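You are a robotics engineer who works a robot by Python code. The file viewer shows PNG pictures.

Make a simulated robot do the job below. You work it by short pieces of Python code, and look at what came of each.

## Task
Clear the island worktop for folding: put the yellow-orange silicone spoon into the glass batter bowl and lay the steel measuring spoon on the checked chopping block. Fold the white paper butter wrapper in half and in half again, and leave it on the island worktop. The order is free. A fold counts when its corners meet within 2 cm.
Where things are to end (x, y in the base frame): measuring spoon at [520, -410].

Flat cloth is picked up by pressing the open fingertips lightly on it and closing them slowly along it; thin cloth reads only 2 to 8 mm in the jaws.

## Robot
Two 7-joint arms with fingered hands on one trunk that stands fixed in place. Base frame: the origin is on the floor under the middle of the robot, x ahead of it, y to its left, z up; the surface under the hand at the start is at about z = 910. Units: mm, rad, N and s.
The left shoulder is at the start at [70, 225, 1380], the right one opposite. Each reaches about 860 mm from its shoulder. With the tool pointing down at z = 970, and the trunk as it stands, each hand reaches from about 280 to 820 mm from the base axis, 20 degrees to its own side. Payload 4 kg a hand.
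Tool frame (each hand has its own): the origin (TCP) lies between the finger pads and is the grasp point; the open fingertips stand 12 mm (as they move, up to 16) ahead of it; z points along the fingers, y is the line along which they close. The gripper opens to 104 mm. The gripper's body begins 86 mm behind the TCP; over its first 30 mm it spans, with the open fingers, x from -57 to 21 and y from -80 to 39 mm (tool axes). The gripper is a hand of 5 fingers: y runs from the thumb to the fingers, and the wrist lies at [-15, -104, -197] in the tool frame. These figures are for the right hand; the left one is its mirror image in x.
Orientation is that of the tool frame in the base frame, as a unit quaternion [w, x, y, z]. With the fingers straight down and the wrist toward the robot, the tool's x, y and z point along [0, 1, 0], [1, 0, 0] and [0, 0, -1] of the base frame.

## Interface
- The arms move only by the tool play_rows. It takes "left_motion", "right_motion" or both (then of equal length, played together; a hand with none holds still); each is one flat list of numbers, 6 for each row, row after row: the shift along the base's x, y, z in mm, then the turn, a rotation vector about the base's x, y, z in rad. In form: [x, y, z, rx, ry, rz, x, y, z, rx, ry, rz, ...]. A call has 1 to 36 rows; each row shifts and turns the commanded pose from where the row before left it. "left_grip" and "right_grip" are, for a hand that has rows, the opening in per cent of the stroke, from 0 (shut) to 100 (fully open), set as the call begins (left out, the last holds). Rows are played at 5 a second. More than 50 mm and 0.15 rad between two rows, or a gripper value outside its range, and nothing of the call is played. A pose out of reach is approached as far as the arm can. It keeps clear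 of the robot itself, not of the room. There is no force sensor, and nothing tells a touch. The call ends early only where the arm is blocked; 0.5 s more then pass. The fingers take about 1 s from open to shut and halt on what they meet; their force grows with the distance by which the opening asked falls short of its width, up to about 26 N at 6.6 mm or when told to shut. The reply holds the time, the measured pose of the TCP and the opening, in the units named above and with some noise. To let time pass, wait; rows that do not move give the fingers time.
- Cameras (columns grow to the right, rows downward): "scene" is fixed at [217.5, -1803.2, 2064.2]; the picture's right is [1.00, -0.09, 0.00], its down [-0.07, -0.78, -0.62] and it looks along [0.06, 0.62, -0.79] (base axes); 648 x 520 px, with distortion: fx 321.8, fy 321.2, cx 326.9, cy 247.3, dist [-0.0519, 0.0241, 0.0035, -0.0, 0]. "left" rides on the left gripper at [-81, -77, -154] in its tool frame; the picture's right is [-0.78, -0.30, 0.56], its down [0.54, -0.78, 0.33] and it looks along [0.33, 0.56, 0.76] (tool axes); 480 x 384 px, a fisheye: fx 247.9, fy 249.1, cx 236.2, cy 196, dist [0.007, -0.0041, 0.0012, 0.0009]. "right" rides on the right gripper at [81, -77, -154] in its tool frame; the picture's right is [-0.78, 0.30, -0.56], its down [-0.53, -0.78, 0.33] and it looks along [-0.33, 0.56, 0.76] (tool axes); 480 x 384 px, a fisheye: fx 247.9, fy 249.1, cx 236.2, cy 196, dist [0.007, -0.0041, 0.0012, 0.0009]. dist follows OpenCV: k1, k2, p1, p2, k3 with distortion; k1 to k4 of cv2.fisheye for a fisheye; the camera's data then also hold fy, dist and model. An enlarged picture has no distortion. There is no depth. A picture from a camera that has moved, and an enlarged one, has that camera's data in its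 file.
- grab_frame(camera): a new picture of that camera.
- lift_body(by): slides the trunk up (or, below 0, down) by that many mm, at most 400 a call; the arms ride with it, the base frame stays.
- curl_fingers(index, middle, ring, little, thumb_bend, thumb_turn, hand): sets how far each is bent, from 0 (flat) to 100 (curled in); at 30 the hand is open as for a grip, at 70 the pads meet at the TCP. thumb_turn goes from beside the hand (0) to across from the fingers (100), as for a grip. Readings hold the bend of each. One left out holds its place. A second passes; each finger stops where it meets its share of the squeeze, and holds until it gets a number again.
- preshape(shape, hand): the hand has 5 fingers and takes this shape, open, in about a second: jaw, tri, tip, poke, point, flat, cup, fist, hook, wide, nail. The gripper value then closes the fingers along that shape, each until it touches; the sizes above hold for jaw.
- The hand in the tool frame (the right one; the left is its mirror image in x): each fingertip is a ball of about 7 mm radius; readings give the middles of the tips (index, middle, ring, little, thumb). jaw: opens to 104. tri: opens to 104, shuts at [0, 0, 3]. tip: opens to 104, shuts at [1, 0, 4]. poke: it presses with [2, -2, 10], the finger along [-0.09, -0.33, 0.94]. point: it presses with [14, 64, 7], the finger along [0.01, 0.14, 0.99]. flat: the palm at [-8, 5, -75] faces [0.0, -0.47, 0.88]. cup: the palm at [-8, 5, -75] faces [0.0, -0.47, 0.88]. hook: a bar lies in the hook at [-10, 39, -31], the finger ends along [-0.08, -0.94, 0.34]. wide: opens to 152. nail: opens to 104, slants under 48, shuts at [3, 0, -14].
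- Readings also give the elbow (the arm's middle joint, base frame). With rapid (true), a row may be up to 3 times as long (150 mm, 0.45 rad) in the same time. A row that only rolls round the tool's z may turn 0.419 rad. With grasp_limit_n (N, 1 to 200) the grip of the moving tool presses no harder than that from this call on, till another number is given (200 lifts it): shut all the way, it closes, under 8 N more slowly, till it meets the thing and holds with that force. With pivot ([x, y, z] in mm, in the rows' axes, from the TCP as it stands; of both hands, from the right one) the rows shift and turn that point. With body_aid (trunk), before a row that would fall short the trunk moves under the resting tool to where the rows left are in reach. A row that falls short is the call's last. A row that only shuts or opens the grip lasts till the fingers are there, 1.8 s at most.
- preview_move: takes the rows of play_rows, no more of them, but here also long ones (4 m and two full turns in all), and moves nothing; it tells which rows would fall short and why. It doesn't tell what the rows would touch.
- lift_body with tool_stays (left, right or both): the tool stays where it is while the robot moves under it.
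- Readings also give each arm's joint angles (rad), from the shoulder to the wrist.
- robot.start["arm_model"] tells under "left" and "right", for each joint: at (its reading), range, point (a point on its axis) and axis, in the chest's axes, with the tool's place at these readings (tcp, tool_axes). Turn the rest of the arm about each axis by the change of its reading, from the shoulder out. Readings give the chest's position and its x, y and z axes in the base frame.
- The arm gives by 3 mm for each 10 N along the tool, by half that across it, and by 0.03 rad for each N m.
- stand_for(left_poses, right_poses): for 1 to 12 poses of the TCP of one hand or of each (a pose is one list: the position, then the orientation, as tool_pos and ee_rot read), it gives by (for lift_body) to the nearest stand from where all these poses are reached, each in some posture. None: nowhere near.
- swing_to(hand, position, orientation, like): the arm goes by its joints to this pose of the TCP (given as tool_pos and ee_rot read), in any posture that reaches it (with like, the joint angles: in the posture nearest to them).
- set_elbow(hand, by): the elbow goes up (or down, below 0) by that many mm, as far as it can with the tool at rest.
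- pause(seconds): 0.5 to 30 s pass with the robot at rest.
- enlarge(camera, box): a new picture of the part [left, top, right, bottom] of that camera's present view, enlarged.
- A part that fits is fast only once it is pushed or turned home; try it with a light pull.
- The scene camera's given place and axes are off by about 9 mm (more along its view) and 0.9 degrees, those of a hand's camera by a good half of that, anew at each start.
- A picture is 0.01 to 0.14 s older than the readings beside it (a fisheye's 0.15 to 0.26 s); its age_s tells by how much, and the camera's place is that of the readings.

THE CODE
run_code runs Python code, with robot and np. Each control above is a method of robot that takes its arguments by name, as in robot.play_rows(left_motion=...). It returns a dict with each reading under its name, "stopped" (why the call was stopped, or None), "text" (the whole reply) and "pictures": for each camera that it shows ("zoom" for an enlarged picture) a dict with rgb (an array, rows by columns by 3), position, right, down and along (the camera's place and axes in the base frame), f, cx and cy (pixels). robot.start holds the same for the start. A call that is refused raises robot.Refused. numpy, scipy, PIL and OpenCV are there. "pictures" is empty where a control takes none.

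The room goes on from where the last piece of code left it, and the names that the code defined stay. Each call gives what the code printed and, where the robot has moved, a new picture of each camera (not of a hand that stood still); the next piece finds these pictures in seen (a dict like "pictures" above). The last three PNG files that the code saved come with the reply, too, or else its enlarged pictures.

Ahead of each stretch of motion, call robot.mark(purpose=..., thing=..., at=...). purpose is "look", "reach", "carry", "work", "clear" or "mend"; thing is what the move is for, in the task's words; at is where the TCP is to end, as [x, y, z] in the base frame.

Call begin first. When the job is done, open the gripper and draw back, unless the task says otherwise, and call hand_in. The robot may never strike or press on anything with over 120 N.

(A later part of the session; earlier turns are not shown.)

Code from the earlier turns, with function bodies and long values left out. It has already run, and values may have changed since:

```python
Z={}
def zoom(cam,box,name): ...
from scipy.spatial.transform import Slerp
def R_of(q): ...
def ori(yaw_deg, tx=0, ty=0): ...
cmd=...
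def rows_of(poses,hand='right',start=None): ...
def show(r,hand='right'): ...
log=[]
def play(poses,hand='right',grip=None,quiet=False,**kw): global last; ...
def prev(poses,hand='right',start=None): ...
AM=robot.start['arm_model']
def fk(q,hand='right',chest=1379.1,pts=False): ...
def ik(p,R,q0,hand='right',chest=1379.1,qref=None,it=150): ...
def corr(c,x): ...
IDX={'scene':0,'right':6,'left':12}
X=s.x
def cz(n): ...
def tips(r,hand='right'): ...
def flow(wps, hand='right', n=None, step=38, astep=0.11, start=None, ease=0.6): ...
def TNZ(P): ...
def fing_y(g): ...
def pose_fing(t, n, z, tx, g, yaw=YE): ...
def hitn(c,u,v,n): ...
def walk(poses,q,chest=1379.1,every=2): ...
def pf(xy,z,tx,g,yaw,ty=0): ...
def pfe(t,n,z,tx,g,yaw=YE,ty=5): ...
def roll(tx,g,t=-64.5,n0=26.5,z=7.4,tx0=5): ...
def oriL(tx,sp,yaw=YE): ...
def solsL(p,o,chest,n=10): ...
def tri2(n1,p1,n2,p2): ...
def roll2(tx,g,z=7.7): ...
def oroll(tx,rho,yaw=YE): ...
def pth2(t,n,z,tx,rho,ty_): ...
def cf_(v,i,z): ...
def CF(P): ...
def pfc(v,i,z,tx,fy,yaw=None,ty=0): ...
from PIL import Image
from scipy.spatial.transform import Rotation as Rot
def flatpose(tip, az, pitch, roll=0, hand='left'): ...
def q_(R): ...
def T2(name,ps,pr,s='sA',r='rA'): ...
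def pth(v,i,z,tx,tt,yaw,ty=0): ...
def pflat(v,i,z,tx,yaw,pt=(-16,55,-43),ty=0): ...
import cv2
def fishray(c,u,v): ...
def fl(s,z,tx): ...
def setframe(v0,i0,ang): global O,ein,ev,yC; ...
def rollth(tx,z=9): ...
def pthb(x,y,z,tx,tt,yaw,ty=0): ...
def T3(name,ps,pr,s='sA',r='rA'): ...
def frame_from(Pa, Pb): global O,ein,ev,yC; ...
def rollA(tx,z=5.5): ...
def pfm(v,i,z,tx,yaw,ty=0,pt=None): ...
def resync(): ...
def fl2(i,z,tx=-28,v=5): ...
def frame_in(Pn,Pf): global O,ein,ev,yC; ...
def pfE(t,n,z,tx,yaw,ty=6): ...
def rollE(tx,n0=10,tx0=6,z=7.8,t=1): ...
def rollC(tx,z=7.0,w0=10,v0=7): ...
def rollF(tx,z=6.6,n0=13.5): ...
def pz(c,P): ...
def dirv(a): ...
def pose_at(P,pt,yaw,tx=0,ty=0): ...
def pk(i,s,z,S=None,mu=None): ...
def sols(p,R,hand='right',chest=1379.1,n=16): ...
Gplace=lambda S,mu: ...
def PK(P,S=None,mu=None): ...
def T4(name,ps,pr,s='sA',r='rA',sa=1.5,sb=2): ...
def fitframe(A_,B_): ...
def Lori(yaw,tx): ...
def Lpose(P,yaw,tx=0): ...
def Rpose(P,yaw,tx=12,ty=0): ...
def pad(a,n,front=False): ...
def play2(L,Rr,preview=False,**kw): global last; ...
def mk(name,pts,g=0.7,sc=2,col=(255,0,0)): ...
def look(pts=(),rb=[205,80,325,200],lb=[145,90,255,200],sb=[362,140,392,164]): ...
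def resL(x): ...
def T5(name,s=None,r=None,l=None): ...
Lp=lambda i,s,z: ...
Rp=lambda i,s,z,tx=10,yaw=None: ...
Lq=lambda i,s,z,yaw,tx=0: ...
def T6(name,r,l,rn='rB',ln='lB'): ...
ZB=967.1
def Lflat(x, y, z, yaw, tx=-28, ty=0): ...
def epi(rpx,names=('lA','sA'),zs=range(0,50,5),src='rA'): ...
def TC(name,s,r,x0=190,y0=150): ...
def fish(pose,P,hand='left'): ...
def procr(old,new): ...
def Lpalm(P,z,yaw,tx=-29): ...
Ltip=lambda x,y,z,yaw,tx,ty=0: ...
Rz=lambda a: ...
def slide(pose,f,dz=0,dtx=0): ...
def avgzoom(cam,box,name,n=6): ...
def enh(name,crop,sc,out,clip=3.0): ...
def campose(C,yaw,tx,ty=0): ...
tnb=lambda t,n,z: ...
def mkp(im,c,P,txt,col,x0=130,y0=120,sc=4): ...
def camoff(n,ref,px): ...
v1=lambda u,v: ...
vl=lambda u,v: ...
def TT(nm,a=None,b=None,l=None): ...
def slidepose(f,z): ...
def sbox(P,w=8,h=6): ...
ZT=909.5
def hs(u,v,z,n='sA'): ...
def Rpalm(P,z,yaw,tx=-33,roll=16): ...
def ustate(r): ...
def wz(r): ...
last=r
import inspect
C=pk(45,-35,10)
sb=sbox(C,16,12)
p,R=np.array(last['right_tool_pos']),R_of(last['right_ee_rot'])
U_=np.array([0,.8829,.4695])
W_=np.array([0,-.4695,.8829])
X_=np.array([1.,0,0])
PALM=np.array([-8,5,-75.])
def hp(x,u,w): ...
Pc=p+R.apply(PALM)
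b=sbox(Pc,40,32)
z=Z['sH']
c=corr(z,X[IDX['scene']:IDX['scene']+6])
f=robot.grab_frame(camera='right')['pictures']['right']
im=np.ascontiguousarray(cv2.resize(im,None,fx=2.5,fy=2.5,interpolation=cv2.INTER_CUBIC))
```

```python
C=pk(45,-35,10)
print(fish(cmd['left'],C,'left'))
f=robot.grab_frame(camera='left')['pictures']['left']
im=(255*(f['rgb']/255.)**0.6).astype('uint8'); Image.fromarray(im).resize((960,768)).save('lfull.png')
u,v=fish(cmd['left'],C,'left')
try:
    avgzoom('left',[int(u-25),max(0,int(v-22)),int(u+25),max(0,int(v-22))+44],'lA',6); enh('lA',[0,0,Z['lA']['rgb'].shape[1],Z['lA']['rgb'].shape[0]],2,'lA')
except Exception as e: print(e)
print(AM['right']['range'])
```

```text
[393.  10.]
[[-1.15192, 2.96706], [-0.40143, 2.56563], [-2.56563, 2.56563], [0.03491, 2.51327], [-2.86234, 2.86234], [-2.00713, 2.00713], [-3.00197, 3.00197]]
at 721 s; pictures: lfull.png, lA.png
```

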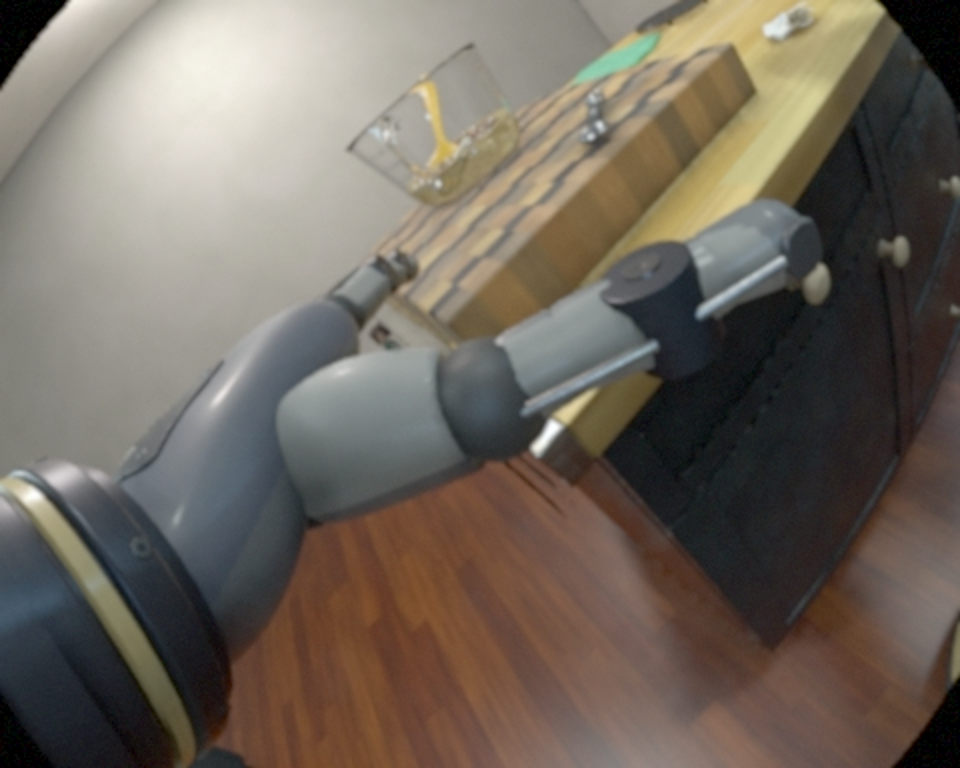

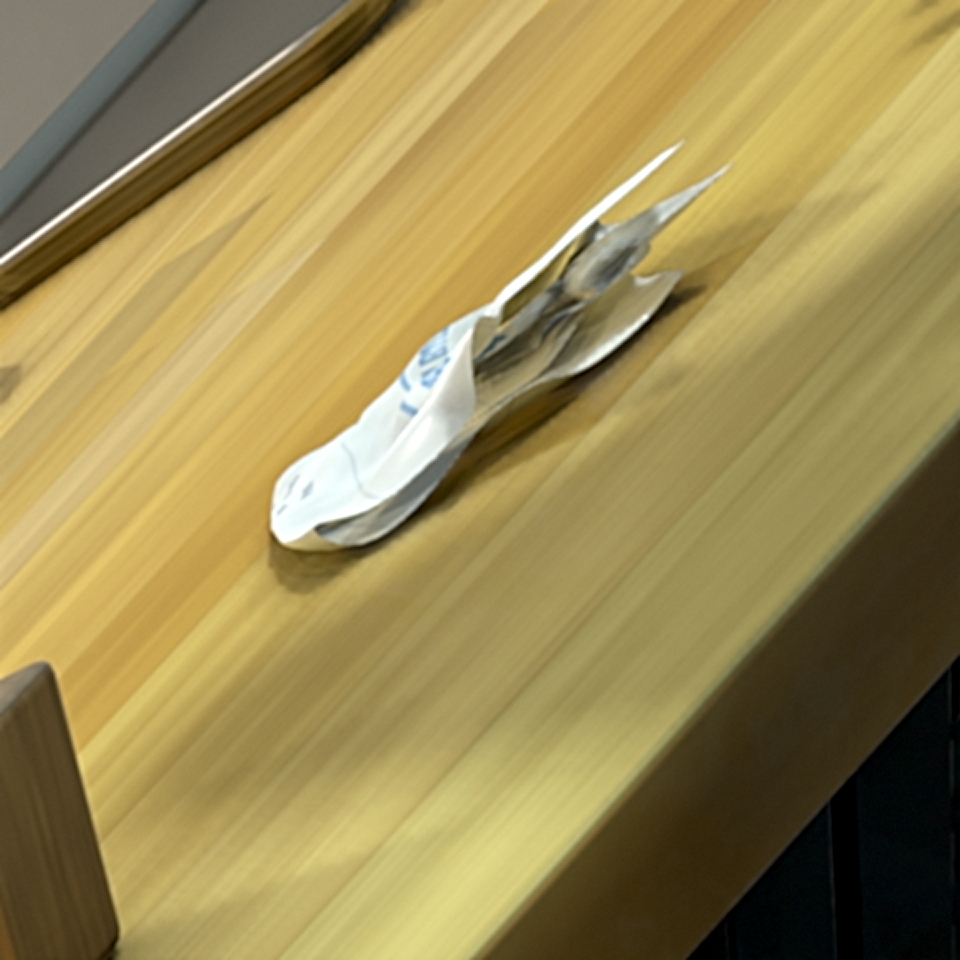

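```python
def level(name,C,out,mmpp=0.125,W=960,H=520,g=0.85,src=None):
    # re-project an enlarged picture onto a level view through C, scale in mm per pixel
    c=cz(name) if src is None else src; z=Z[name]
    pos=np.array(c['position']) if isinstance(c,dict) else None
    d=np.array(C)-pos; D=np.linalg.norm(d); d/=D
    rt=np.cross(d,[0,0,1.]); rt/=np.linalg.norm(rt); up=np.cross(rt,d)
    xs=(np.arange(W)-W/2)*mmpp; ys=(H/2-np.arange(H))*mmpp
    P=np.array(C)[None,None]+xs[None,:,None]*rt+ys[:,None,None]*up-pos
    a=P@np.array(c['right']); b=P@np.array(c['down']); e=P@np.array(c['along'])
    mx=(c['cx']+c['f']*a/e).astype('float32'); my=(c['cy']+c['f']*b/e).astype('float32')
    im=cv2.remap(z['rgb'].astype('float32'),mx,my,cv2.INTER_CUBIC)
    im=im+0.8*(im-cv2.GaussianBlur(im,(0,0),3))
    lo,hi=np.percentile(im,0.5),np.percentile(im,99.8); im=(255*np.clip((im-lo)/(hi-lo),0,1)**g).astype('uint8')
    im=np.ascontiguousarray(im)
    for k in range(0,W,int(10/mmpp)): cv2.line(im,(k,H-10),(k,H),(255,0,0),1)
    for k in range(0,H,int(10/mmpp)): cv2.line(im,(0,k),(10,k),(255,0,0),1)
    Image.fromarray(im).save(out+'.png')
    return dict(pos=pos,C=np.array(C),rt=rt,up=up,mmpp=mmpp,W=W,H=H,D=D)
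c=cz('lA'); print({k:v for k,v in c.items() if k!='rgb'})
C=pk(45,-35,10)
avgzoom('left',[370,0,418,40],'lA',10)
LV=level('lA',C,'lL'); print(LV)
RV=level('rA',C,'rL'); SV=level('sA',C,'sL',H=760)
```

```text
{'position': array([ 445.81,   60.96, 1098.89]), 'right': array([-0.76, -0.2 , -0.62]), 'down': array([ 0.29,  0.75, -0.59]), 'along': array([ 0.59, -0.63, -0.51]), 'f': 860.2, 'cx': -589.9, 'cy': 1151.9, 'age_s': 0.21}
{'pos': array([ 445.81,   60.96, 1098.89]), 'C': array([ 250.23, -626.75,  919.5 ]), 'rt': array([-0.96,  0.27,  0.  ]), 'up': array([-0.07, -0.23,  0.97]), 'mmpp': 0.125, 'W': 960, 'H': 520, 'D': np.float64(737.1407932210517)}
at 721 s; pictures: lL.png, rL.png, sL.png
```

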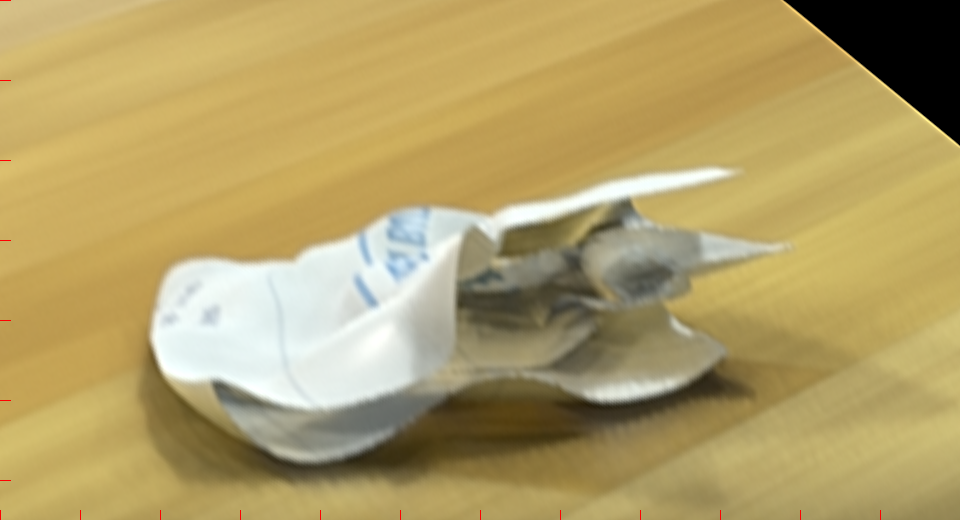

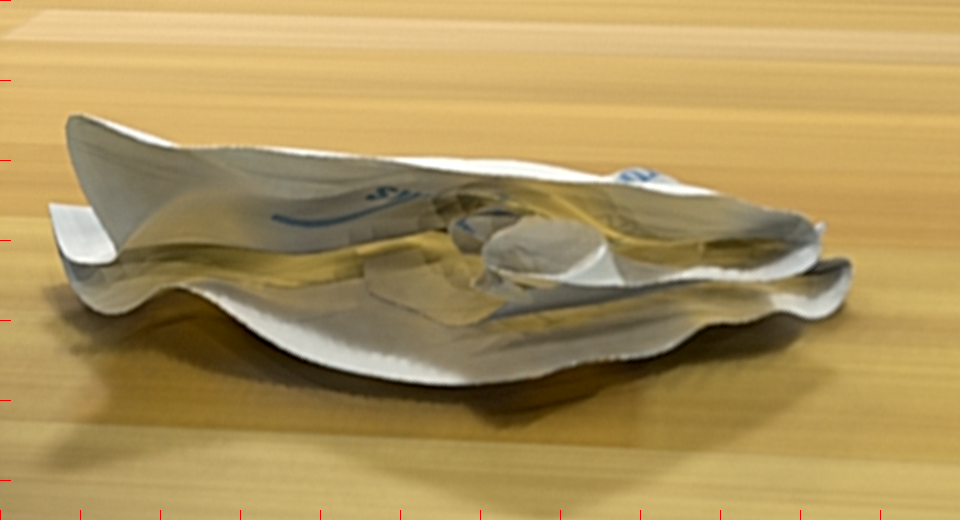

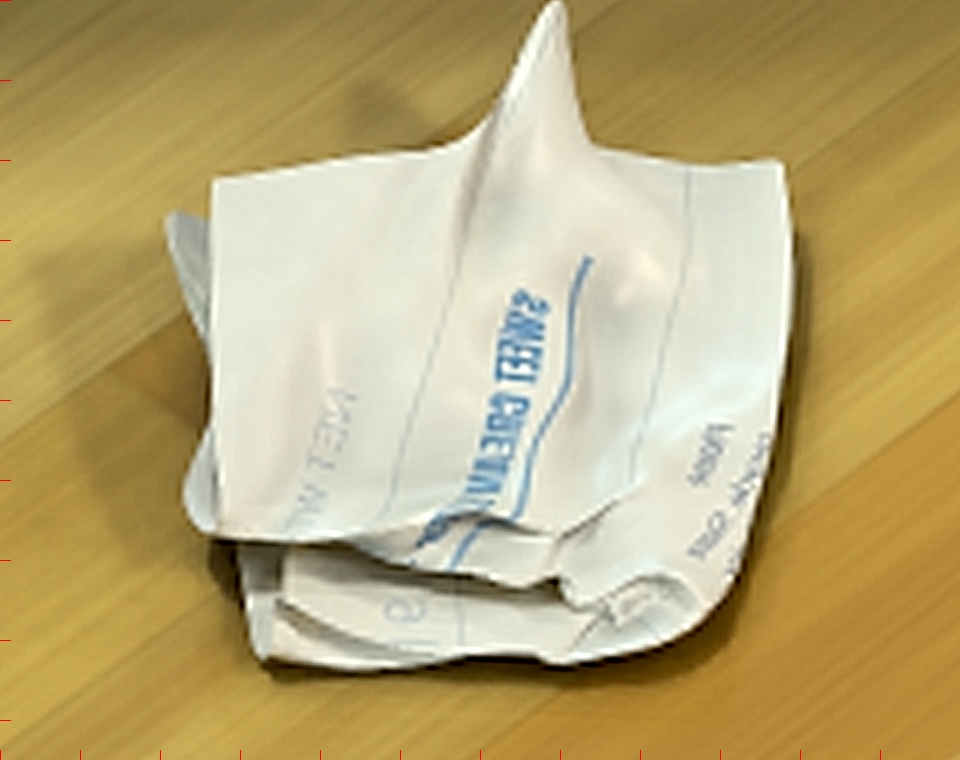

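```python
def lray(V,u,v):
    P=V['C']+(u-V['W']/2)*V['mmpp']*V['rt']+(V['H']/2-v)*V['mmpp']*V['up']; d=P-V['pos']; return V['pos'],d/np.linalg.norm(d)
def lproj(V,P):
    d=np.array(P)-V['pos']; n=V['C']-V['pos']; n=n/np.linalg.norm(n); Q=V['pos']+d*V['D']/(d@n)-V['C']
    return np.round([Q@V['rt']/V['mmpp']+V['W']/2, V['H']/2-Q@V['up']/V['mmpp']])
def TL(name,**kw):
    Vs=dict(s=SV,r=RV,l=LV); A=np.zeros((3,3)); b=np.zeros(3); rays=[]
    for k,(u,v) in kw.items():
        o,d=lray(Vs[k],u,v); M=np.eye(3)-np.outer(d,d); A+=M; b+=M@o; rays.append((o,M))
    P=np.linalg.solve(A,b); print(name,np.round(P,1),'pk',np.round(PK(P),1),'res',[round(float(np.linalg.norm(M@(P-o))),1) for o,M in rays],{k:tuple(lproj(V,P)) for k,V in Vs.items()}); return P
def LH(V,u,v,z):
    o,d=lray(V,u,v); return o+d*(ZT+z-o[2])/d[2]
for nm,kw in dict(N=dict(s=(213,181),l=(740,172)),A=dict(s=(170,215),l=(793,247)),Ar=dict(s=(170,215),r=(605,250)),L=dict(s=(556,0),l=(470,228)),Lr=dict(s=(556,0),r=(75,117)),SW=dict(s=(782,162),l=(155,335)),SWr=dict(s=(782,162),r=(50,205)),c2=dict(s=(265,658),r=(850,265)),tr=dict(s=(205,528),r=(822,230)),bump=dict(s=(470,510),r=(640,170)),bumpl=dict(s=(470,510),l=(420,210)),I=dict(l=(725,353),r=(490,382))).items(): TL(nm,**kw)
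for nm,(u,v,z) in dict(c2=(265,658,3),sp=(720,600,4),sp2=(560,662,3),mid=(790,300,8)).items(): P=LH(SV,u,v,z); print(nm,P,PK(P))
```

```text
N [ 219.9 -606.7  934.1] pk [ 79.  -47.7  24.6] res [2.8, 2.8] {'s': (np.float64(234.0), np.float64(189.0)), 'r': (np.float64(510.0), np.float64(228.0)), 'l': (np.float64(762.0), np.float64(166.0))}
A [ 214.3 -603.2  925.1] pk [ 85.3 -49.8  15.6] res [2.7, 2.7] {'s': (np.float64(190.0), np.float64(223.0)), 'r': (np.float64(518.0), np.float64(327.0)), 'l': (np.float64(814.0), np.float64(241.0))}
Ar [ 211.2 -611.5  933.4] pk [ 86.5 -41.   23.9] res [1.0, 1.0] {'s': (np.float64(165.0), np.float64(221.0)), 'r': (np.float64(597.0), np.float64(245.0)), 'l': (np.float64(817.0), np.float64(159.0))}
L [ 263.3 -576.7  936.8] pk [ 43.5 -86.7  27.3] res [2.3, 2.3] {'s': (np.float64(574.0), np.float64(5.0)), 'r': (np.float64(65.0), np.float64(168.0)), 'l': (np.float64(490.0), np.float64(224.0))}
Lr [ 261.7 -578.9  941.7] pk [ 44.5 -84.2  32.2] res [1.6, 1.6] {'s': (np.float64(562.0), np.float64(-11.0)), 'r': (np.float64(86.0), np.float64(126.0)), 'l': (np.float64(497.0), np.float64(178.0))}
SW [ 294.3 -592.8  922.5] pk [  9.7 -78.   13. ] res [5.1, 5.1] {'s': (np.float64(821.0), np.float64(170.0)), 'r': (np.float64(65.0), np.float64(209.0)), 'l': (np.float64(198.0), np.float64(328.0))}
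SWr [ 290.2 -589.9  923.3] pk [ 14.3 -79.9  13.8] res [1.6, 1.6] {'s': (np.float64(788.0), np.float64(151.0)), 'r': (np.float64(60.0), np.float64(213.0)), 'l': (np.float64(238.0), np.float64(325.0))}
c2 [ 224.4 -669.1  915.8] pk [60.7 12.1  6.3] res [2.1, 2.1] {'s': (np.float64(278.0), np.float64(646.0)), 'r': (np.float64(864.0), np.float64(274.0)), 'l': (np.float64(580.0), np.float64(200.0))}
tr [ 217.1 -655.4  924.6] pk [70.8  0.3 15.1] res [2.0, 2.0] {'s': (np.float64(217.0), np.float64(517.0)), 'r': (np.float64(836.0), np.float64(239.0)), 'l': (np.float64(664.0), np.float64(154.0))}
bump [ 249.3 -654.5  925.9] pk [39.6 -7.7 16.4] res [1.5, 1.5] {'s': (np.float64(478.0), np.float64(501.0)), 'r': (np.float64(650.0), np.float64(177.0)), 'l': (np.float64(428.0), np.float64(161.0))}
bumpl [ 249.8 -651.3  920.5] pk [ 39.9 -11.   11. ] res [1.4, 1.4] {'s': (np.float64(481.0), np.float64(513.0)), 'r': (np.float64(628.0), np.float64(220.0)), 'l': (np.float64(431.0), np.float64(208.0))}
I [ 224.8 -607.5  912.7] pk [ 74.1 -48.    3.2] res [2.1, 2.1] {'s': (np.float64(275.0), np.float64(316.0)), 'r': (np.float64(487.0), np.float64(401.0)), 'l': (np.float64(721.0), np.float64(336.0))}
c2 [ 222.78 -667.93  912.5 ] [62.49 11.3   3.  ]
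sp [ 279.09 -660.21  913.5 ] [ 9.36 -8.89  4.  ]
sp2 [ 259.06 -669.48  912.5 ] [26.79  4.65  3.  ]
mid [ 289.68 -611.2   917.5 ] [ 10.06 -59.02   8.  ]
at 721 s; pictures: none, as the robot has not moved
```

```python
PU=np.array([252.,-651.])
for yaw in [-7,-15,-25]:
    p,R=Rpalm(PU,4,yaw,-27.5,12)
    print(yaw,np.round(p,1),'wrist',np.round(TNZ(p+R.apply([-15,-104,-197])),1),'thumb base',np.round(PK(p+R.apply(hp(35,-40,0))),1))
    for ch in [1191,1290,1379]:
        q,e=ik(p,R,last['right_joint angles'],'right',ch); print('  ',ch,np.round(q,2),round(e,1),np.round(fk(q,'right',ch,True)[2][3]))
    for q in sols(p,R,'right',1191): print('     alt',np.round(q,2),np.round(fk(q,'right',1191,True)[2][3]))
hov=Rpalm(PU,50,-8,-27.5,12); dn=Rpalm(PU,4,-8,-27.5,12)
path=flow([(0.5*(cmd['right'][0]+hov[0])+[0,0,15],Slerp([0,1],Rot.concatenate([cmd['right'][1],hov[1]]))(0.5)),hov,dn],'right')
print(len(path)); r=prev(path)
```

```text
-7 [ 300.2 -598.2  855.7] wrist [-78.7  27.3  67. ] thumb base [ 73.8 -78.7  19.5]
   1191 [ 1.56  0.76  2.28  1.72 -0.84 -1.88 -2.41] 0.0 [ 297. -464. 1175.]
   1290 [ 1.18  0.76  2.57  1.46 -0.65 -1.81 -2.39] 2.1 [ 279. -459. 1187.]
   1379 [ 0.75  0.56  2.57  1.12 -0.2  -1.74 -2.18] 0.3 [ 244. -410. 1168.]
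     alt [ 0.37  1.89 -1.69  1.72 -1.72 -0.89 -2.7 ] [  37. -544. 1269.]
     alt [-0.39  0.35  1.19  1.72  1.46 -1.2  -0.81] [ -40. -355.  908.]
     alt [ 0.2   1.89 -1.58  1.72  1.47  0.94  0.43] [  53. -545. 1273.]
     alt [ 2.15  2.48 -2.24  1.72  2.13 -0.57 -0.99] [-134. -440. 1044.]
     alt [-1.07  0.71  0.88  1.72 -0.88  0.51  2.07] [-135. -451. 1063.]
     alt [ 1.73  2.23 -2.3   1.72  0.06  0.37  1.34] [-116. -494. 1147.]
     alt [-0.04  0.25  1.41  1.72  1.18 -1.55 -0.9 ] [  59. -327.  877.]
-15 [ 307.1 -605.4  855.7] wrist [-61.   18.2  67. ] thumb base [ 64.2 -83.   19.5]
   1191 [ 1.62  0.76  2.3   1.79 -0.77 -1.78 -2.4 ] 0.0 [ 300. -462. 1190.]
   1290 [ 1.22  0.73  2.57  1.53 -0.54 -1.75 -2.35] 4.3 [ 289. -452. 1192.]
   1379 [ 0.8   0.52  2.57  1.2  -0.11 -1.68 -2.14] 0.4 [ 258. -399. 1171.]
     alt [ 0.33  1.89 -1.64  1.79 -1.49 -0.86 -2.82] [  41. -544. 1272.]
     alt [ 0.22  1.89 -1.57  1.79  1.68  0.9   0.32] [  52. -544. 1275.]
     alt [ 2.1   2.47 -2.27  1.79  2.01 -0.37 -0.79] [-139. -443. 1055.]
     alt [ 1.81  2.28 -2.31  1.79  0.01  0.19  1.4 ] [-126. -484. 1130.]
     alt [-0.29  1.92 -1.23  1.79 -1.35 -1.08 -2.78] [ 104. -541. 1282.]
     alt [ 0.23  0.18  1.57  1.79 -2.25  1.67  2.18] [ 142. -304.  878.]
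     alt [ 0.02  0.19  1.43  1.79  1.06 -1.49 -0.84] [  78. -308.  871.]
-25 [ 314.1 -615.7  855.7] wrist [-37.4  10.3  67. ] thumb base [ 51.4 -86.5  19.5]
   1191 [ 1.71  0.75  2.32  1.86 -0.66 -1.66 -2.39] 0.0 [ 301. -460. 1209.]
   1290 [ 1.26  0.68  2.57  1.6  -0.39 -1.67 -2.3 ] 8.0 [ 302. -442. 1198.]
   1379 [ 0.85  0.47  2.57  1.28  0.01 -1.58 -2.09] 0.5 [ 275. -385. 1175.]
     alt [ 0.23  1.89 -1.54  1.86 -1.19 -0.88 -2.98] [  51. -544. 1275.]
     alt [ 0.18  1.9  -1.51  1.86  1.96  0.89  0.17] [  55. -544. 1276.]
     alt [ 0.54  1.9  -1.76  1.86  1.91  0.78  0.11] [  21. -543. 1265.]
     alt [-0.25  0.21  1.22  1.86 -2.04  1.09  2.58] [  -3. -311.  880.]
     alt [ 1.89  2.33 -2.33  1.86 -0.09 -0.04  1.52] [-131. -475. 1111.]
     alt [-0.31  1.93 -1.18  1.86 -1.11 -1.06 -2.88] [ 108. -540. 1284.]
     alt [ 0.5   0.13  1.73  1.86 -2.53  1.7   2.06] [ 223. -287.  905.]
     alt [ 0.12  0.12  1.47  1.86  0.89 -1.42 -0.79] [ 112. -284.  869.]
10
every row is in reach
right fingertips at the last pose, as now bent (base frame): [[371.0, -613.0, 923.0], [380.0, -637.0, 917.0], [367.0, -657.0, 913.0], [339.0, -675.0, 909.0], [331.0, -579.0, 930.0]]
at 721 s; pictures: scene
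```

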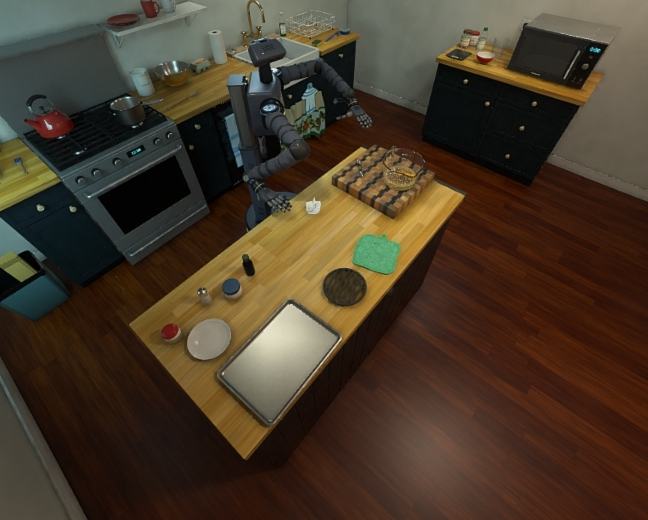

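```python
PU=np.array([252.,-651.]); YW=-9
hov=Rpalm(PU,48,YW,-27.5,12); dn=Rpalm(PU,6,YW,-27.5,12)
robot.mark(purpose='work',thing='white paper butter wrapper (press the first fold flat)',at=[float(x) for x in dn[0]])
mid=(0.35*cmd['right'][0]+0.65*hov[0]+[0,0,18],Slerp([0,1],Rot.concatenate([cmd['right'][1],hov[1]]))(0.7))
path=flow([mid,hov],'right')
path+= [Rpalm(PU,z,YW,-27.5,12) for z in [38,28,20,14,9,6]]
r=play(path,'right',grasp_limit_n=200)
ustate(r); print(wz(r))
avgzoom('left',[360,0,432,56],'lA',4); LV=level('lA',pk(45,-35,10),'lL',mmpp=0.2)
avgzoom('scene',sbox(pk(45,-35,10),28,22),'sA',2); SV=level('sA',pk(45,-35,10),'sL',mmpp=0.25,H=760)
```

```text
t 724.0 stopped None pos [ 300.2 -600.8  858.9] err [-1.78 -0.9   1.2 ] rot err(deg) [-0.39 -0.19  0.15] w 95.9
 bend [1.0, 0.0, 0.0, 0.0, 32.0, 0.0] joints [1.84, 0.923, 2.293, 1.735, -1.049, -1.662, -2.566] elbow [253.0, -495.1, 1229.4] chest [0.5, 0.3, 1192.8]
 tips [[372.3, -613.6, 927.0], [380.8, -637.7, 921.2], [368.8, -657.8, 917.3], [338.7, -674.7, 913.8], [332.5, -579.2, 933.9]]
U [ 39.5 -10.7   7.4] cmd [ 37.8 -11.8   6. ] tips z [17.5 11.7  7.8  4.3 24.4]
(array([-76.4,  23.7,  69.7]), array([-74.4,  24.8,  69. ]))
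at 724 s; pictures: scene, right, lL.png, sL.png
```

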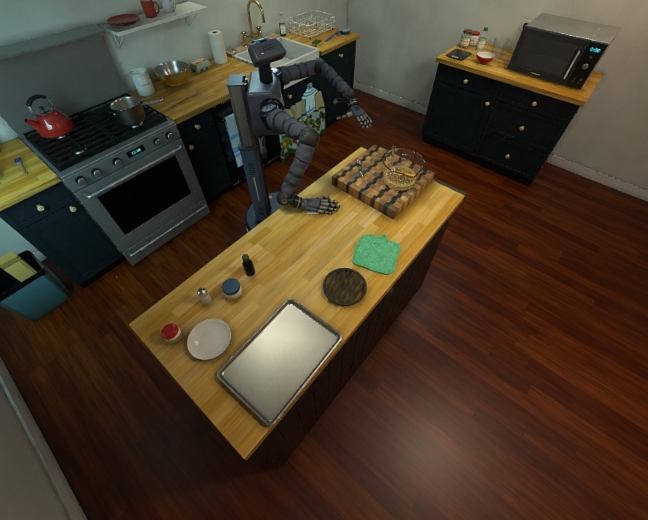

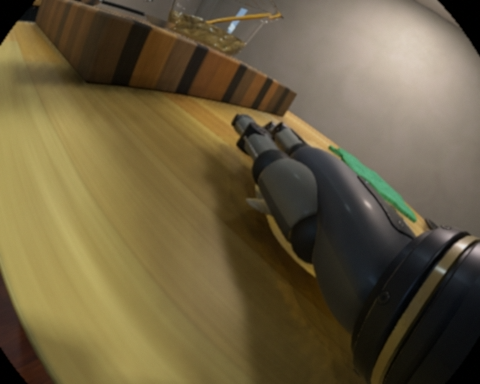

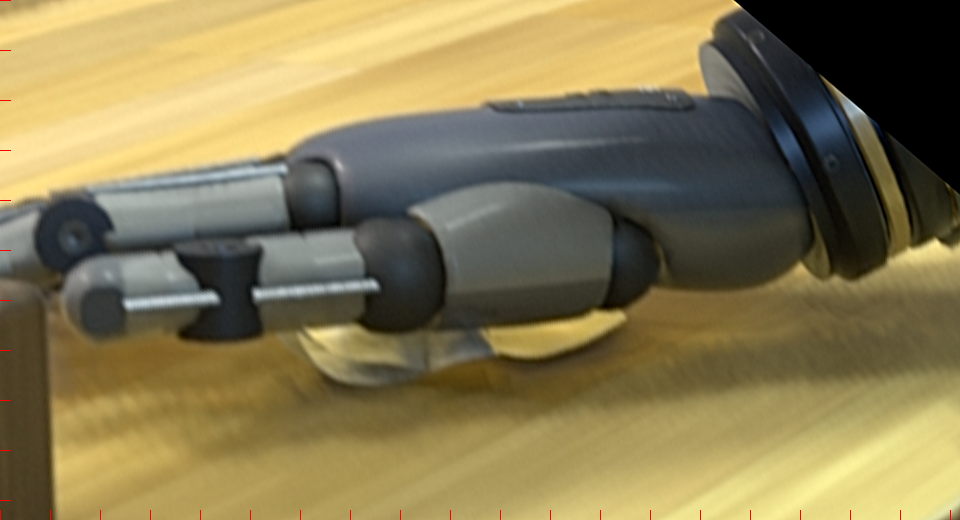

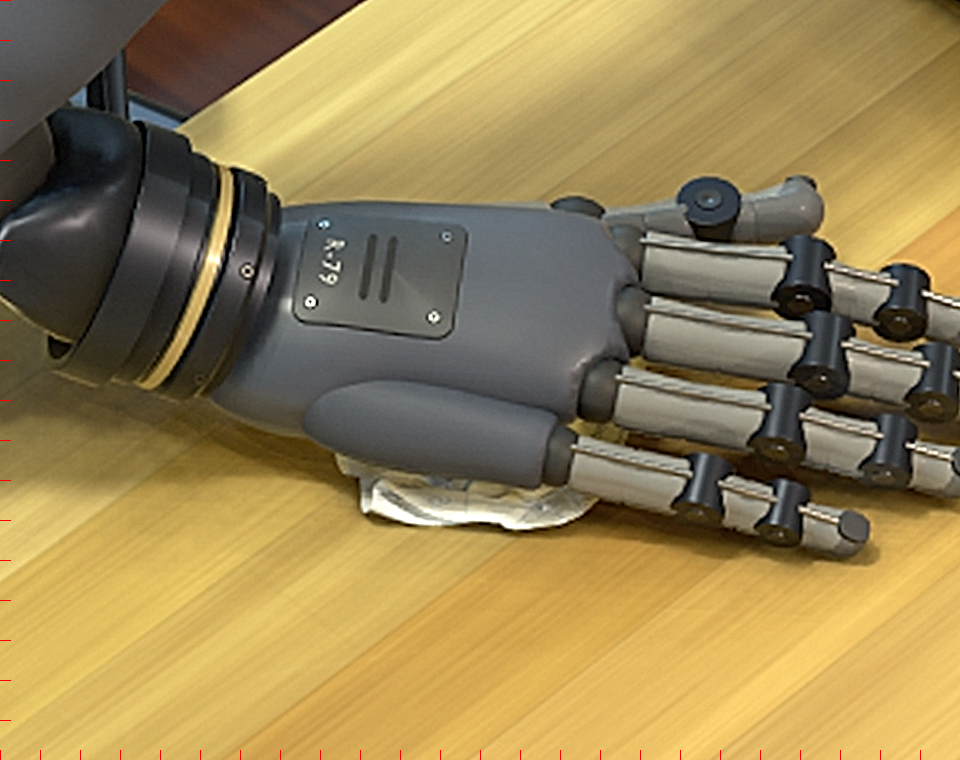

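```python
C=pk(42,-8,10)
avgzoom('scene',sbox(C,13,10),'sA',6); SV=level('sA',C,'sL',mmpp=0.125,H=640,g=0.7)
p,R=np.array(last['right_tool_pos']),R_of(last['right_ee_rot'])
im=np.array(Image.open('sL.png'))
for u in range(-70,30,10):
    a=lproj(SV,p+R.apply(hp(-37,u,0))); cv2.circle(im,(int(a[0]),int(a[1])),3,(255,0,0),-1)
    a=lproj(SV,p+R.apply(hp(-37,u,-12))); cv2.circle(im,(int(a[0]),int(a[1])),3,(0,255,0),-1)
Image.fromarray(im).save('sL.png')
print(np.round(R.inv().apply(tips(last)[3]-p)-PALM,1), [(np.round((np.array(t)-PALM)@X_,1),np.round((np.array(t)-PALM)@U_,1),np.round((np.array(t)-PALM)@W_,1)) for t in last['right_fingertips']])
avgzoom('right',[225,160,335,280],'rA',3); enh('rA',[0,0,Z['rA']['rgb'].shape[1],Z['rA']['rgb'].shape[0]],2,'rA')
```

```text
[-46.7  70.   38.4] [(np.float64(20.2), np.float64(103.7), np.float64(1.2)), (np.float64(-3.1), np.float64(115.8), np.float64(2.3)), (np.float64(-25.1), np.float64(107.0), np.float64(1.7)), (np.float64(-46.7), np.float64(79.8), np.float64(1.0)), (np.float64(48.9), np.float64(59.1), np.float64(0.3))]
at 724 s; pictures: sL.png, rA.png
```

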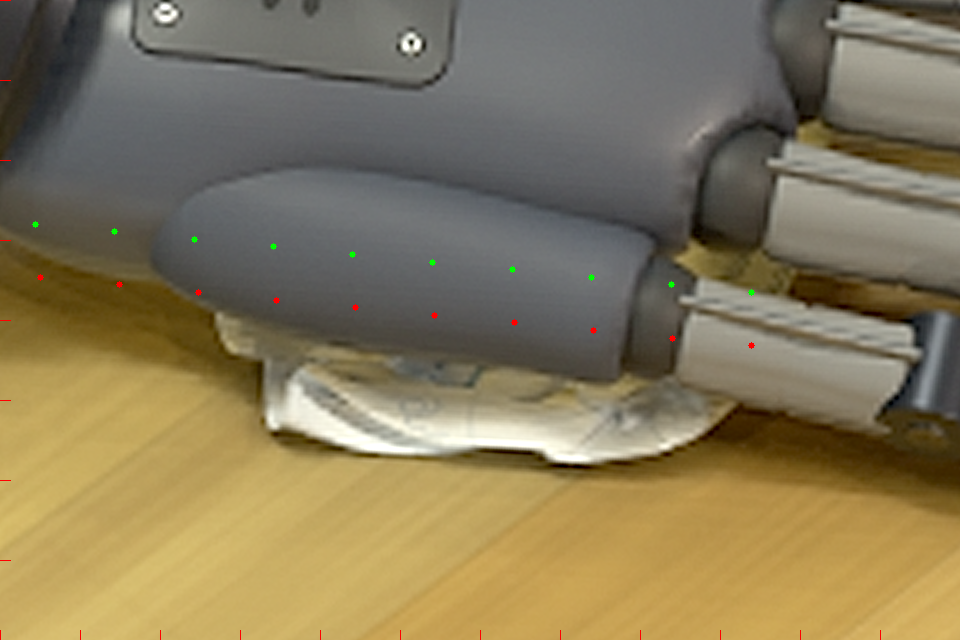

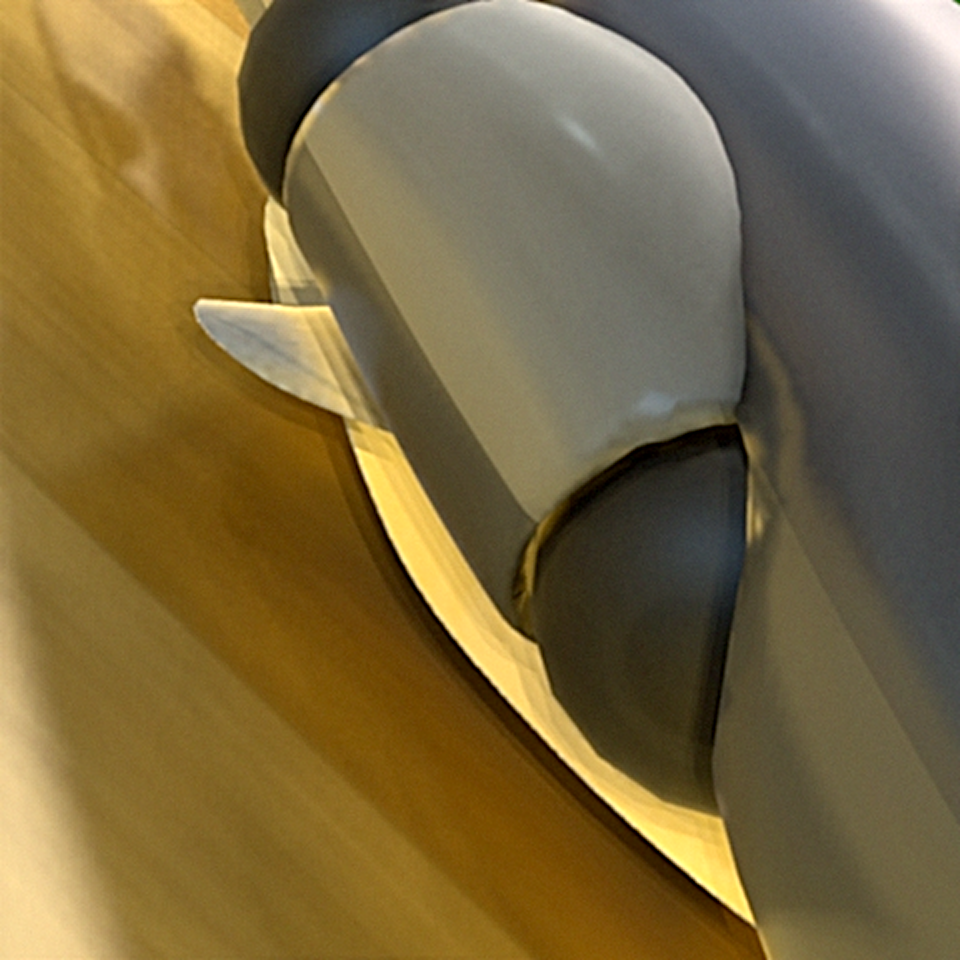

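```python
for r in log:
    if r['time'] in (560.8,574.0,578.3,630.1,631.3,632.2,689.6,690.5,691.6,724.0):
        h='left' if r['time']<660 else 'right'; s=1 if h=='right' else -1
        T=np.array(r[h+'_fingertips'])*[s,1,1]-PALM
        z0=ZB if h=='left' else ZT
        p=np.array(r[h+'_tool_pos']); R=R_of(r[h+'_ee_rot'])
        print(r['time'],h,'w',np.round(T@W_,1),'z',np.round(tips(r,h)[:,2]-z0,1),'palm z',round((p+R.apply(PALM*[s,1,1]))[2]-z0,1),r[h+'_bend'])
```

```text
560.8 left w [-2.6  0.4  0.7  1.  12. ] z [14.3 11.2 10.9 10.5  0.2] palm z 11.8 [0.0, 0.0, 0.0, 0.0, 22.0, 4.0]
574.0 left w [-2.6  0.1  1.3  1.  12. ] z [11.5  8.7  7.6  8.  -1.9] palm z 9.7 [0.0, 0.0, 0.0, 0.0, 22.0, 4.0]
578.3 left w [ 0.  -1.1 -0.5  0.5 12. ] z [11.  12.2 11.7 10.7 -0.8] palm z 11.4 [0.0, 0.0, 0.0, 0.0, 22.0, 4.0]
630.1 left w [ 1.7  2.2  1.1 -0.1 12. ] z [ 9.4  9.1 10.  10.9 -3.2] palm z 9.5 [0.0, 0.0, 0.0, 0.0, 22.0, 4.0]
631.3 left w [ 1.7  2.2  1.1 -0.1 12. ] z [ 12.6  13.3  13.6  12.6 -11.2] palm z 4.9 [0.0, 0.0, 0.0, 0.0, 22.0, 4.0]
632.2 left w [ 1.7  2.2  1.1 -0.1 12. ] z [ 15.3  16.5  16.5  14.8 -13.7] palm z 4.3 [0.0, 0.0, 0.0, 0.0, 22.0, 4.0]
689.6 right w [1.2 2.3 2.2 1.4 0.3] z [29.  22.4 15.9  8.8 34.6] palm z 17.3 [1.0, 0.0, 0.0, 0.0, 32.0, 0.0]
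690.5 right w [1.2 2.3 2.2 1.4 0.3] z [21.4 16.1 11.2  6.  26.2] palm z 13.1 [1.0, 0.0, 0.0, 0.0, 32.0, 0.0]
691.6 right w [ 1.2  2.3  1.  -2.9  0.3] z [13.9  8.3  5.2  4.2 20.5] palm z 10.4 [1.0, 0.0, 0.0, 0.0, 32.0, 0.0]
724.0 right w [1.2 2.3 1.7 1.  0.3] z [17.5 11.7  7.8  4.3 24.4] palm z 15.1 [1.0, 0.0, 0.0, 0.0, 32.0, 0.0]
at 724 s; pictures: none, as the robot has not moved
```

```python
PU0=PU.copy()
PU=PU0+dirv(YW)*(-9)+dirv(YW-90)*6.0
YW2=-7; RO=9.5
robot.mark(purpose='work',thing='white paper butter wrapper (press the first fold flat)',at=[float(x) for x in Rpalm(PU,0,YW2,-27.5,RO)[0]])
path=[Rpalm(PU0,16,YW,-27.5,12),Rpalm(PU0*0.85+PU*0.15,28,YW,-27.5,11.5),Rpalm(PU0*0.3+PU*0.7,32,-7.6,-27.5,10.3),Rpalm(PU,25,YW2,-27.5,RO),Rpalm(PU,16,YW2,-27.5,RO),Rpalm(PU,9,YW2,-27.5,RO),Rpalm(PU,4,YW2,-27.5,RO),Rpalm(PU,0,YW2,-27.5,RO),Rpalm(PU,-3,YW2,-27.5,RO)]
r=play(path,'right')
ustate(r); print(wz(r))
C=pk(42,-8,10)
avgzoom('scene',sbox(C,13,10),'sA',4); SV=level('sA',C,'sL',mmpp=0.125,H=640,g=0.7)
avgzoom('left',[360,0,432,56],'lA',4); LV=level('lA',pk(45,-35,10),'lL',mmpp=0.2)
```

```text
Traceback (most recent call last):
  File "code416", line 2, in <module>
    PU=PU0+dirv(YW)*(-9)+dirv(YW-90)*6.0
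       ~~~^~~~~~~~~~~~~~
ValueError: operands could not be broadcast together with shapes (2,) (3,)
at 724 s; pictures: none, as the robot has not moved
```

```python
PU0=np.array([252.,-651.])
PU=PU0+dirv(YW)[:2]*(-9)+dirv(YW-90)[:2]*6.0
YW2=-7; RO=9.5
robot.mark(purpose='work',thing='white paper butter wrapper (press the first fold flat)',at=[float(x) for x in Rpalm(PU,0,YW2,-27.5,RO)[0]])
path=[Rpalm(PU0,16,YW,-27.5,12),Rpalm(PU0*0.85+PU*0.15,28,YW,-27.5,11.5),Rpalm(PU0*0.3+PU*0.7,32,-7.6,-27.5,10.3),Rpalm(PU,25,YW2,-27.5,RO),Rpalm(PU,16,YW2,-27.5,RO),Rpalm(PU,9,YW2,-27.5,RO),Rpalm(PU,4,YW2,-27.5,RO),Rpalm(PU,0,YW2,-27.5,RO),Rpalm(PU,-3,YW2,-27.5,RO)]
r=play(path,'right')
ustate(r); print(wz(r))
C=pk(42,-8,10)
avgzoom('scene',sbox(C,13,10),'sA',4); SV=level('sA',C,'sL',mmpp=0.125,H=640,g=0.7)
avgzoom('left',[360,0,432,56],'lA',4); LV=level('lA',pk(45,-35,10),'lL',mmpp=0.2)
```

```text
t 726.4 stopped None pos [ 287.5 -606.6  851.6] err [-2.53 -1.34  5.38] rot err(deg) [-0.97 -0.16  0.11] w 95.9
 bend [1.0, 0.0, 0.0, 0.0, 32.0, 0.0] joints [1.81, 0.962, 2.306, 1.696, -1.073, -1.667, -2.623] elbow [246.0, -504.2, 1220.6] chest [-0.4, 2.4, 1193.1]
 tips [[360.4, -613.2, 919.7], [369.2, -638.1, 916.0], [357.2, -658.3, 915.5], [330.0, -676.5, 912.9], [319.5, -579.9, 925.1]]
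U [48.8 -4.2  3.1] cmd [46.4 -5.2 -3. ] tips z [10.2  6.5  6.   3.4 15.6]
(array([-88.5,  19.6,  64.3]), array([-86.7,  21.9,  59.2]))
at 726 s; pictures: scene, right, sL.png, lL.png
```

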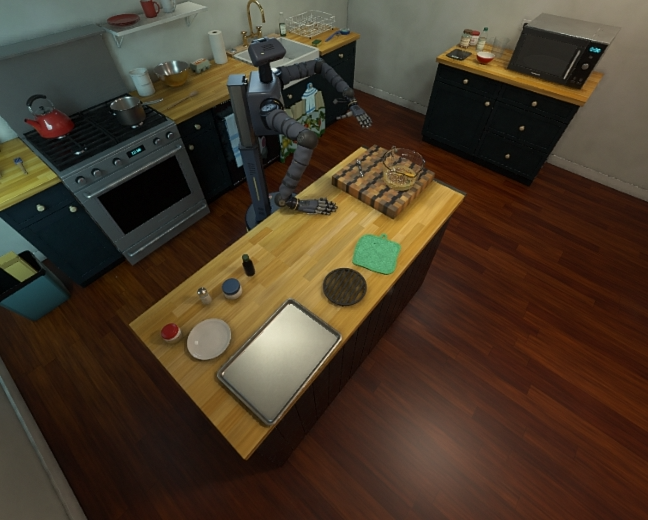

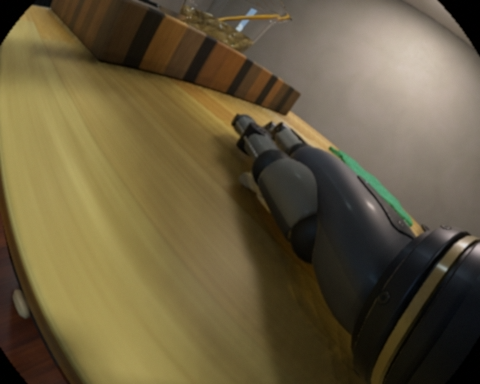

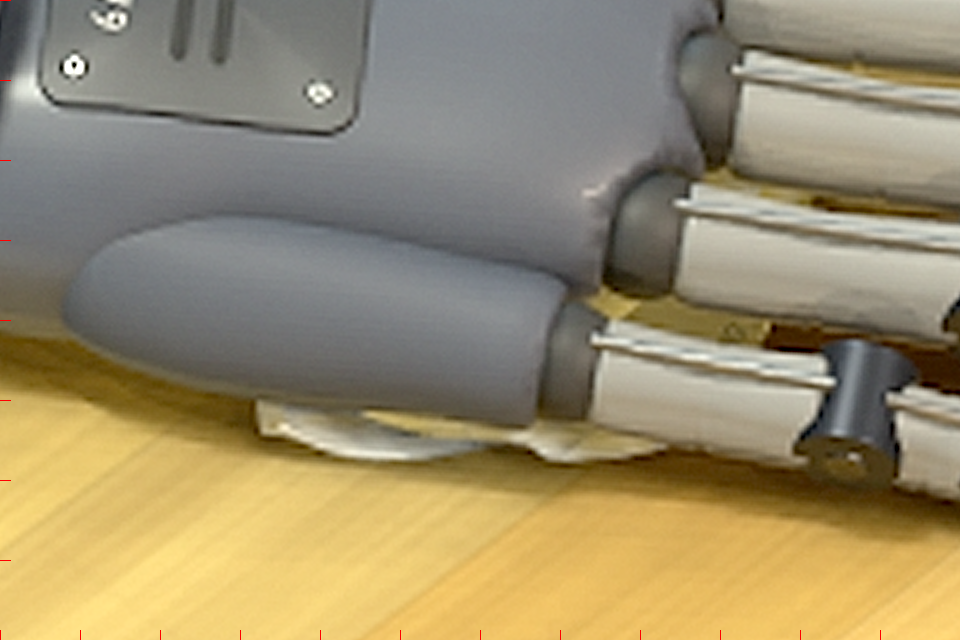

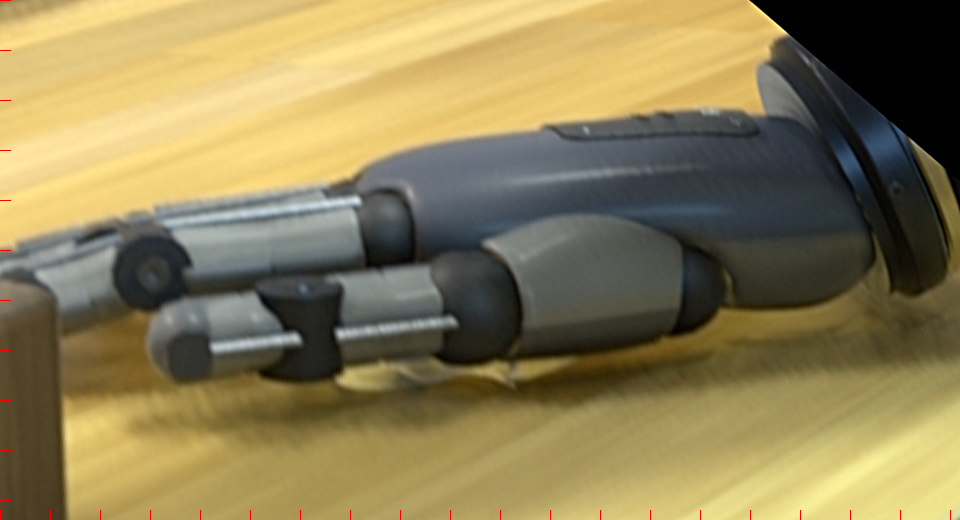

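```python
r=play([Rpalm(PU,-6,YW2,-27.5,RO+0.3),Rpalm(PU,-9,YW2,-27.5,RO+0.6)],'right')
ustate(r); print(wz(r))
print(np.round((np.array(r['right_fingertips'])-PALM)@W_,1))
avgzoom('left',[360,0,432,56],'lA',4); LV=level('lA',pk(45,-35,10),'lL',mmpp=0.2)
```

```text
t 727.3 stopped None pos [ 287.4 -606.9  851.2] err [-2.71 -2.26 10.4 ] rot err(deg) [-2.01  0.14 -0.07] w 95.9
 bend [1.0, 0.0, 0.0, 0.0, 32.0, 0.0] joints [1.805, 0.962, 2.309, 1.693, -1.07, -1.663, -2.627] elbow [246.0, -501.0, 1219.8] chest [-0.5, 4.2, 1191.7]
 tips [[360.6, -613.3, 919.1], [369.2, -638.1, 915.5], [357.2, -658.3, 915.2], [329.9, -676.5, 912.9], [319.8, -579.8, 924.4]]
U [48.9 -4.5  3.3] cmd [46.4 -5.2 -9. ] tips z [ 9.6  6.   5.7  3.4 14.9]
(array([-87.4,  19. ,  64.7]), array([-87.3,  22.3,  53.4]))
[ 1.2  1.4 -1.3 -1.9  0.3]
at 727 s; pictures: scene, lL.png
```

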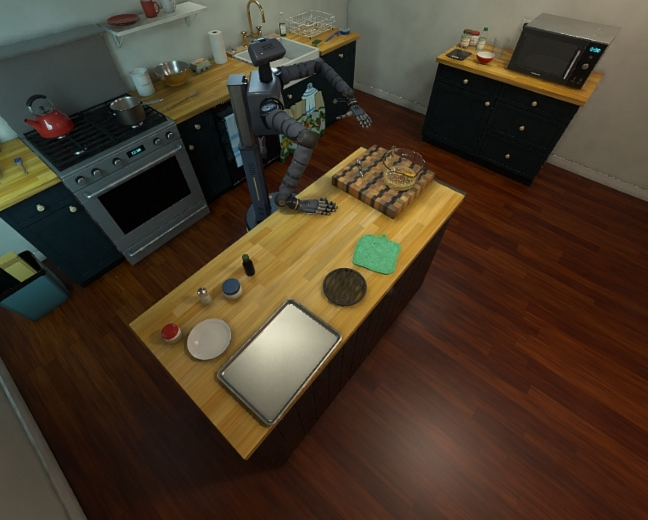

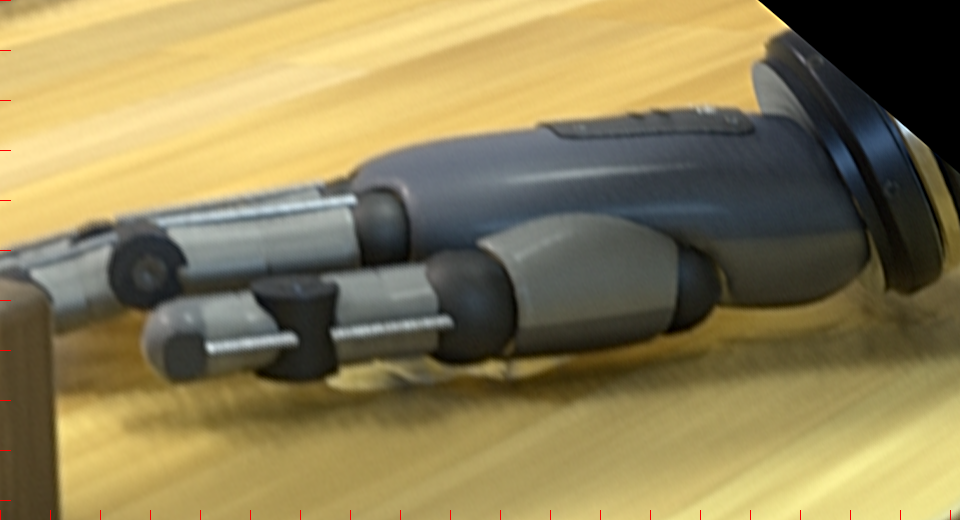

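```python
import time as _t
t0=_t.time(); robot.pause(seconds=30); r=robot.pause(seconds=25); print('real',_t.time()-t0); ustate(r)
VIEW=(np.array([88.47,-615.71,900.14]),ori(-47,-29))
robot.mark(purpose='clear',thing='white paper butter wrapper',at=[float(x) for x in VIEW[0]])
up=[Rpalm(PU,z,YW2,-27.5,RO) for z in [0,6,14,26,42]]
mid=(0.6*up[-1][0]+0.4*VIEW[0]+[0,0,25],Slerp([0,1],Rot.concatenate([up[-1][1],VIEW[1]]))(0.3))
path=up+flow([mid,VIEW],'right',start=up[-1],ease=0.4)
r=play(path,'right')
def views(C=None,rb=[104,50,224,160],lb=[370,0,418,40],n=6):
    global SV,RV,LV
    C=pk(45,-35,10) if C is None else C
    avgzoom('scene',sbox(C,16,12),'sA',n); SV=level('sA',C,'sL',H=760)
    if rb: avgzoom('right',rb,'rA',max(2,n//2)); RV=level('rA',C,'rL')
    if lb: avgzoom('left',lb,'lA',n); LV=level('lA',C,'lL')
views()
```

```text
real 250.10411095619202
U [49.2 -3.2  6. ] cmd [46.4 -5.2 -9. ] tips z [13.6 10.2  6.9  4.5 17.8]
t 785.6 stopped None pos [  86.2 -617.5  900. ] err [-2.27 -1.79 -0.14] rot err(deg) [-0.22 -0.11  0.03] w 95.9
 bend [1.0, 0.0, 0.0, 0.0, 32.0, 0.0] joints [1.997, 1.176, 1.936, 2.155, -0.726, -1.908, -2.723] elbow [172.7, -536.6, 1226.5] chest [-0.3, 0.1, 1189.8]
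 tips [[143.9, -661.3, 968.9], [134.4, -686.0, 968.7], [112.6, -693.6, 968.1], [79.2, -691.2, 968.4], [134.5, -609.2, 968.9]]
at 786 s; pictures: scene, right, sL.png, rL.png, lL.png
```

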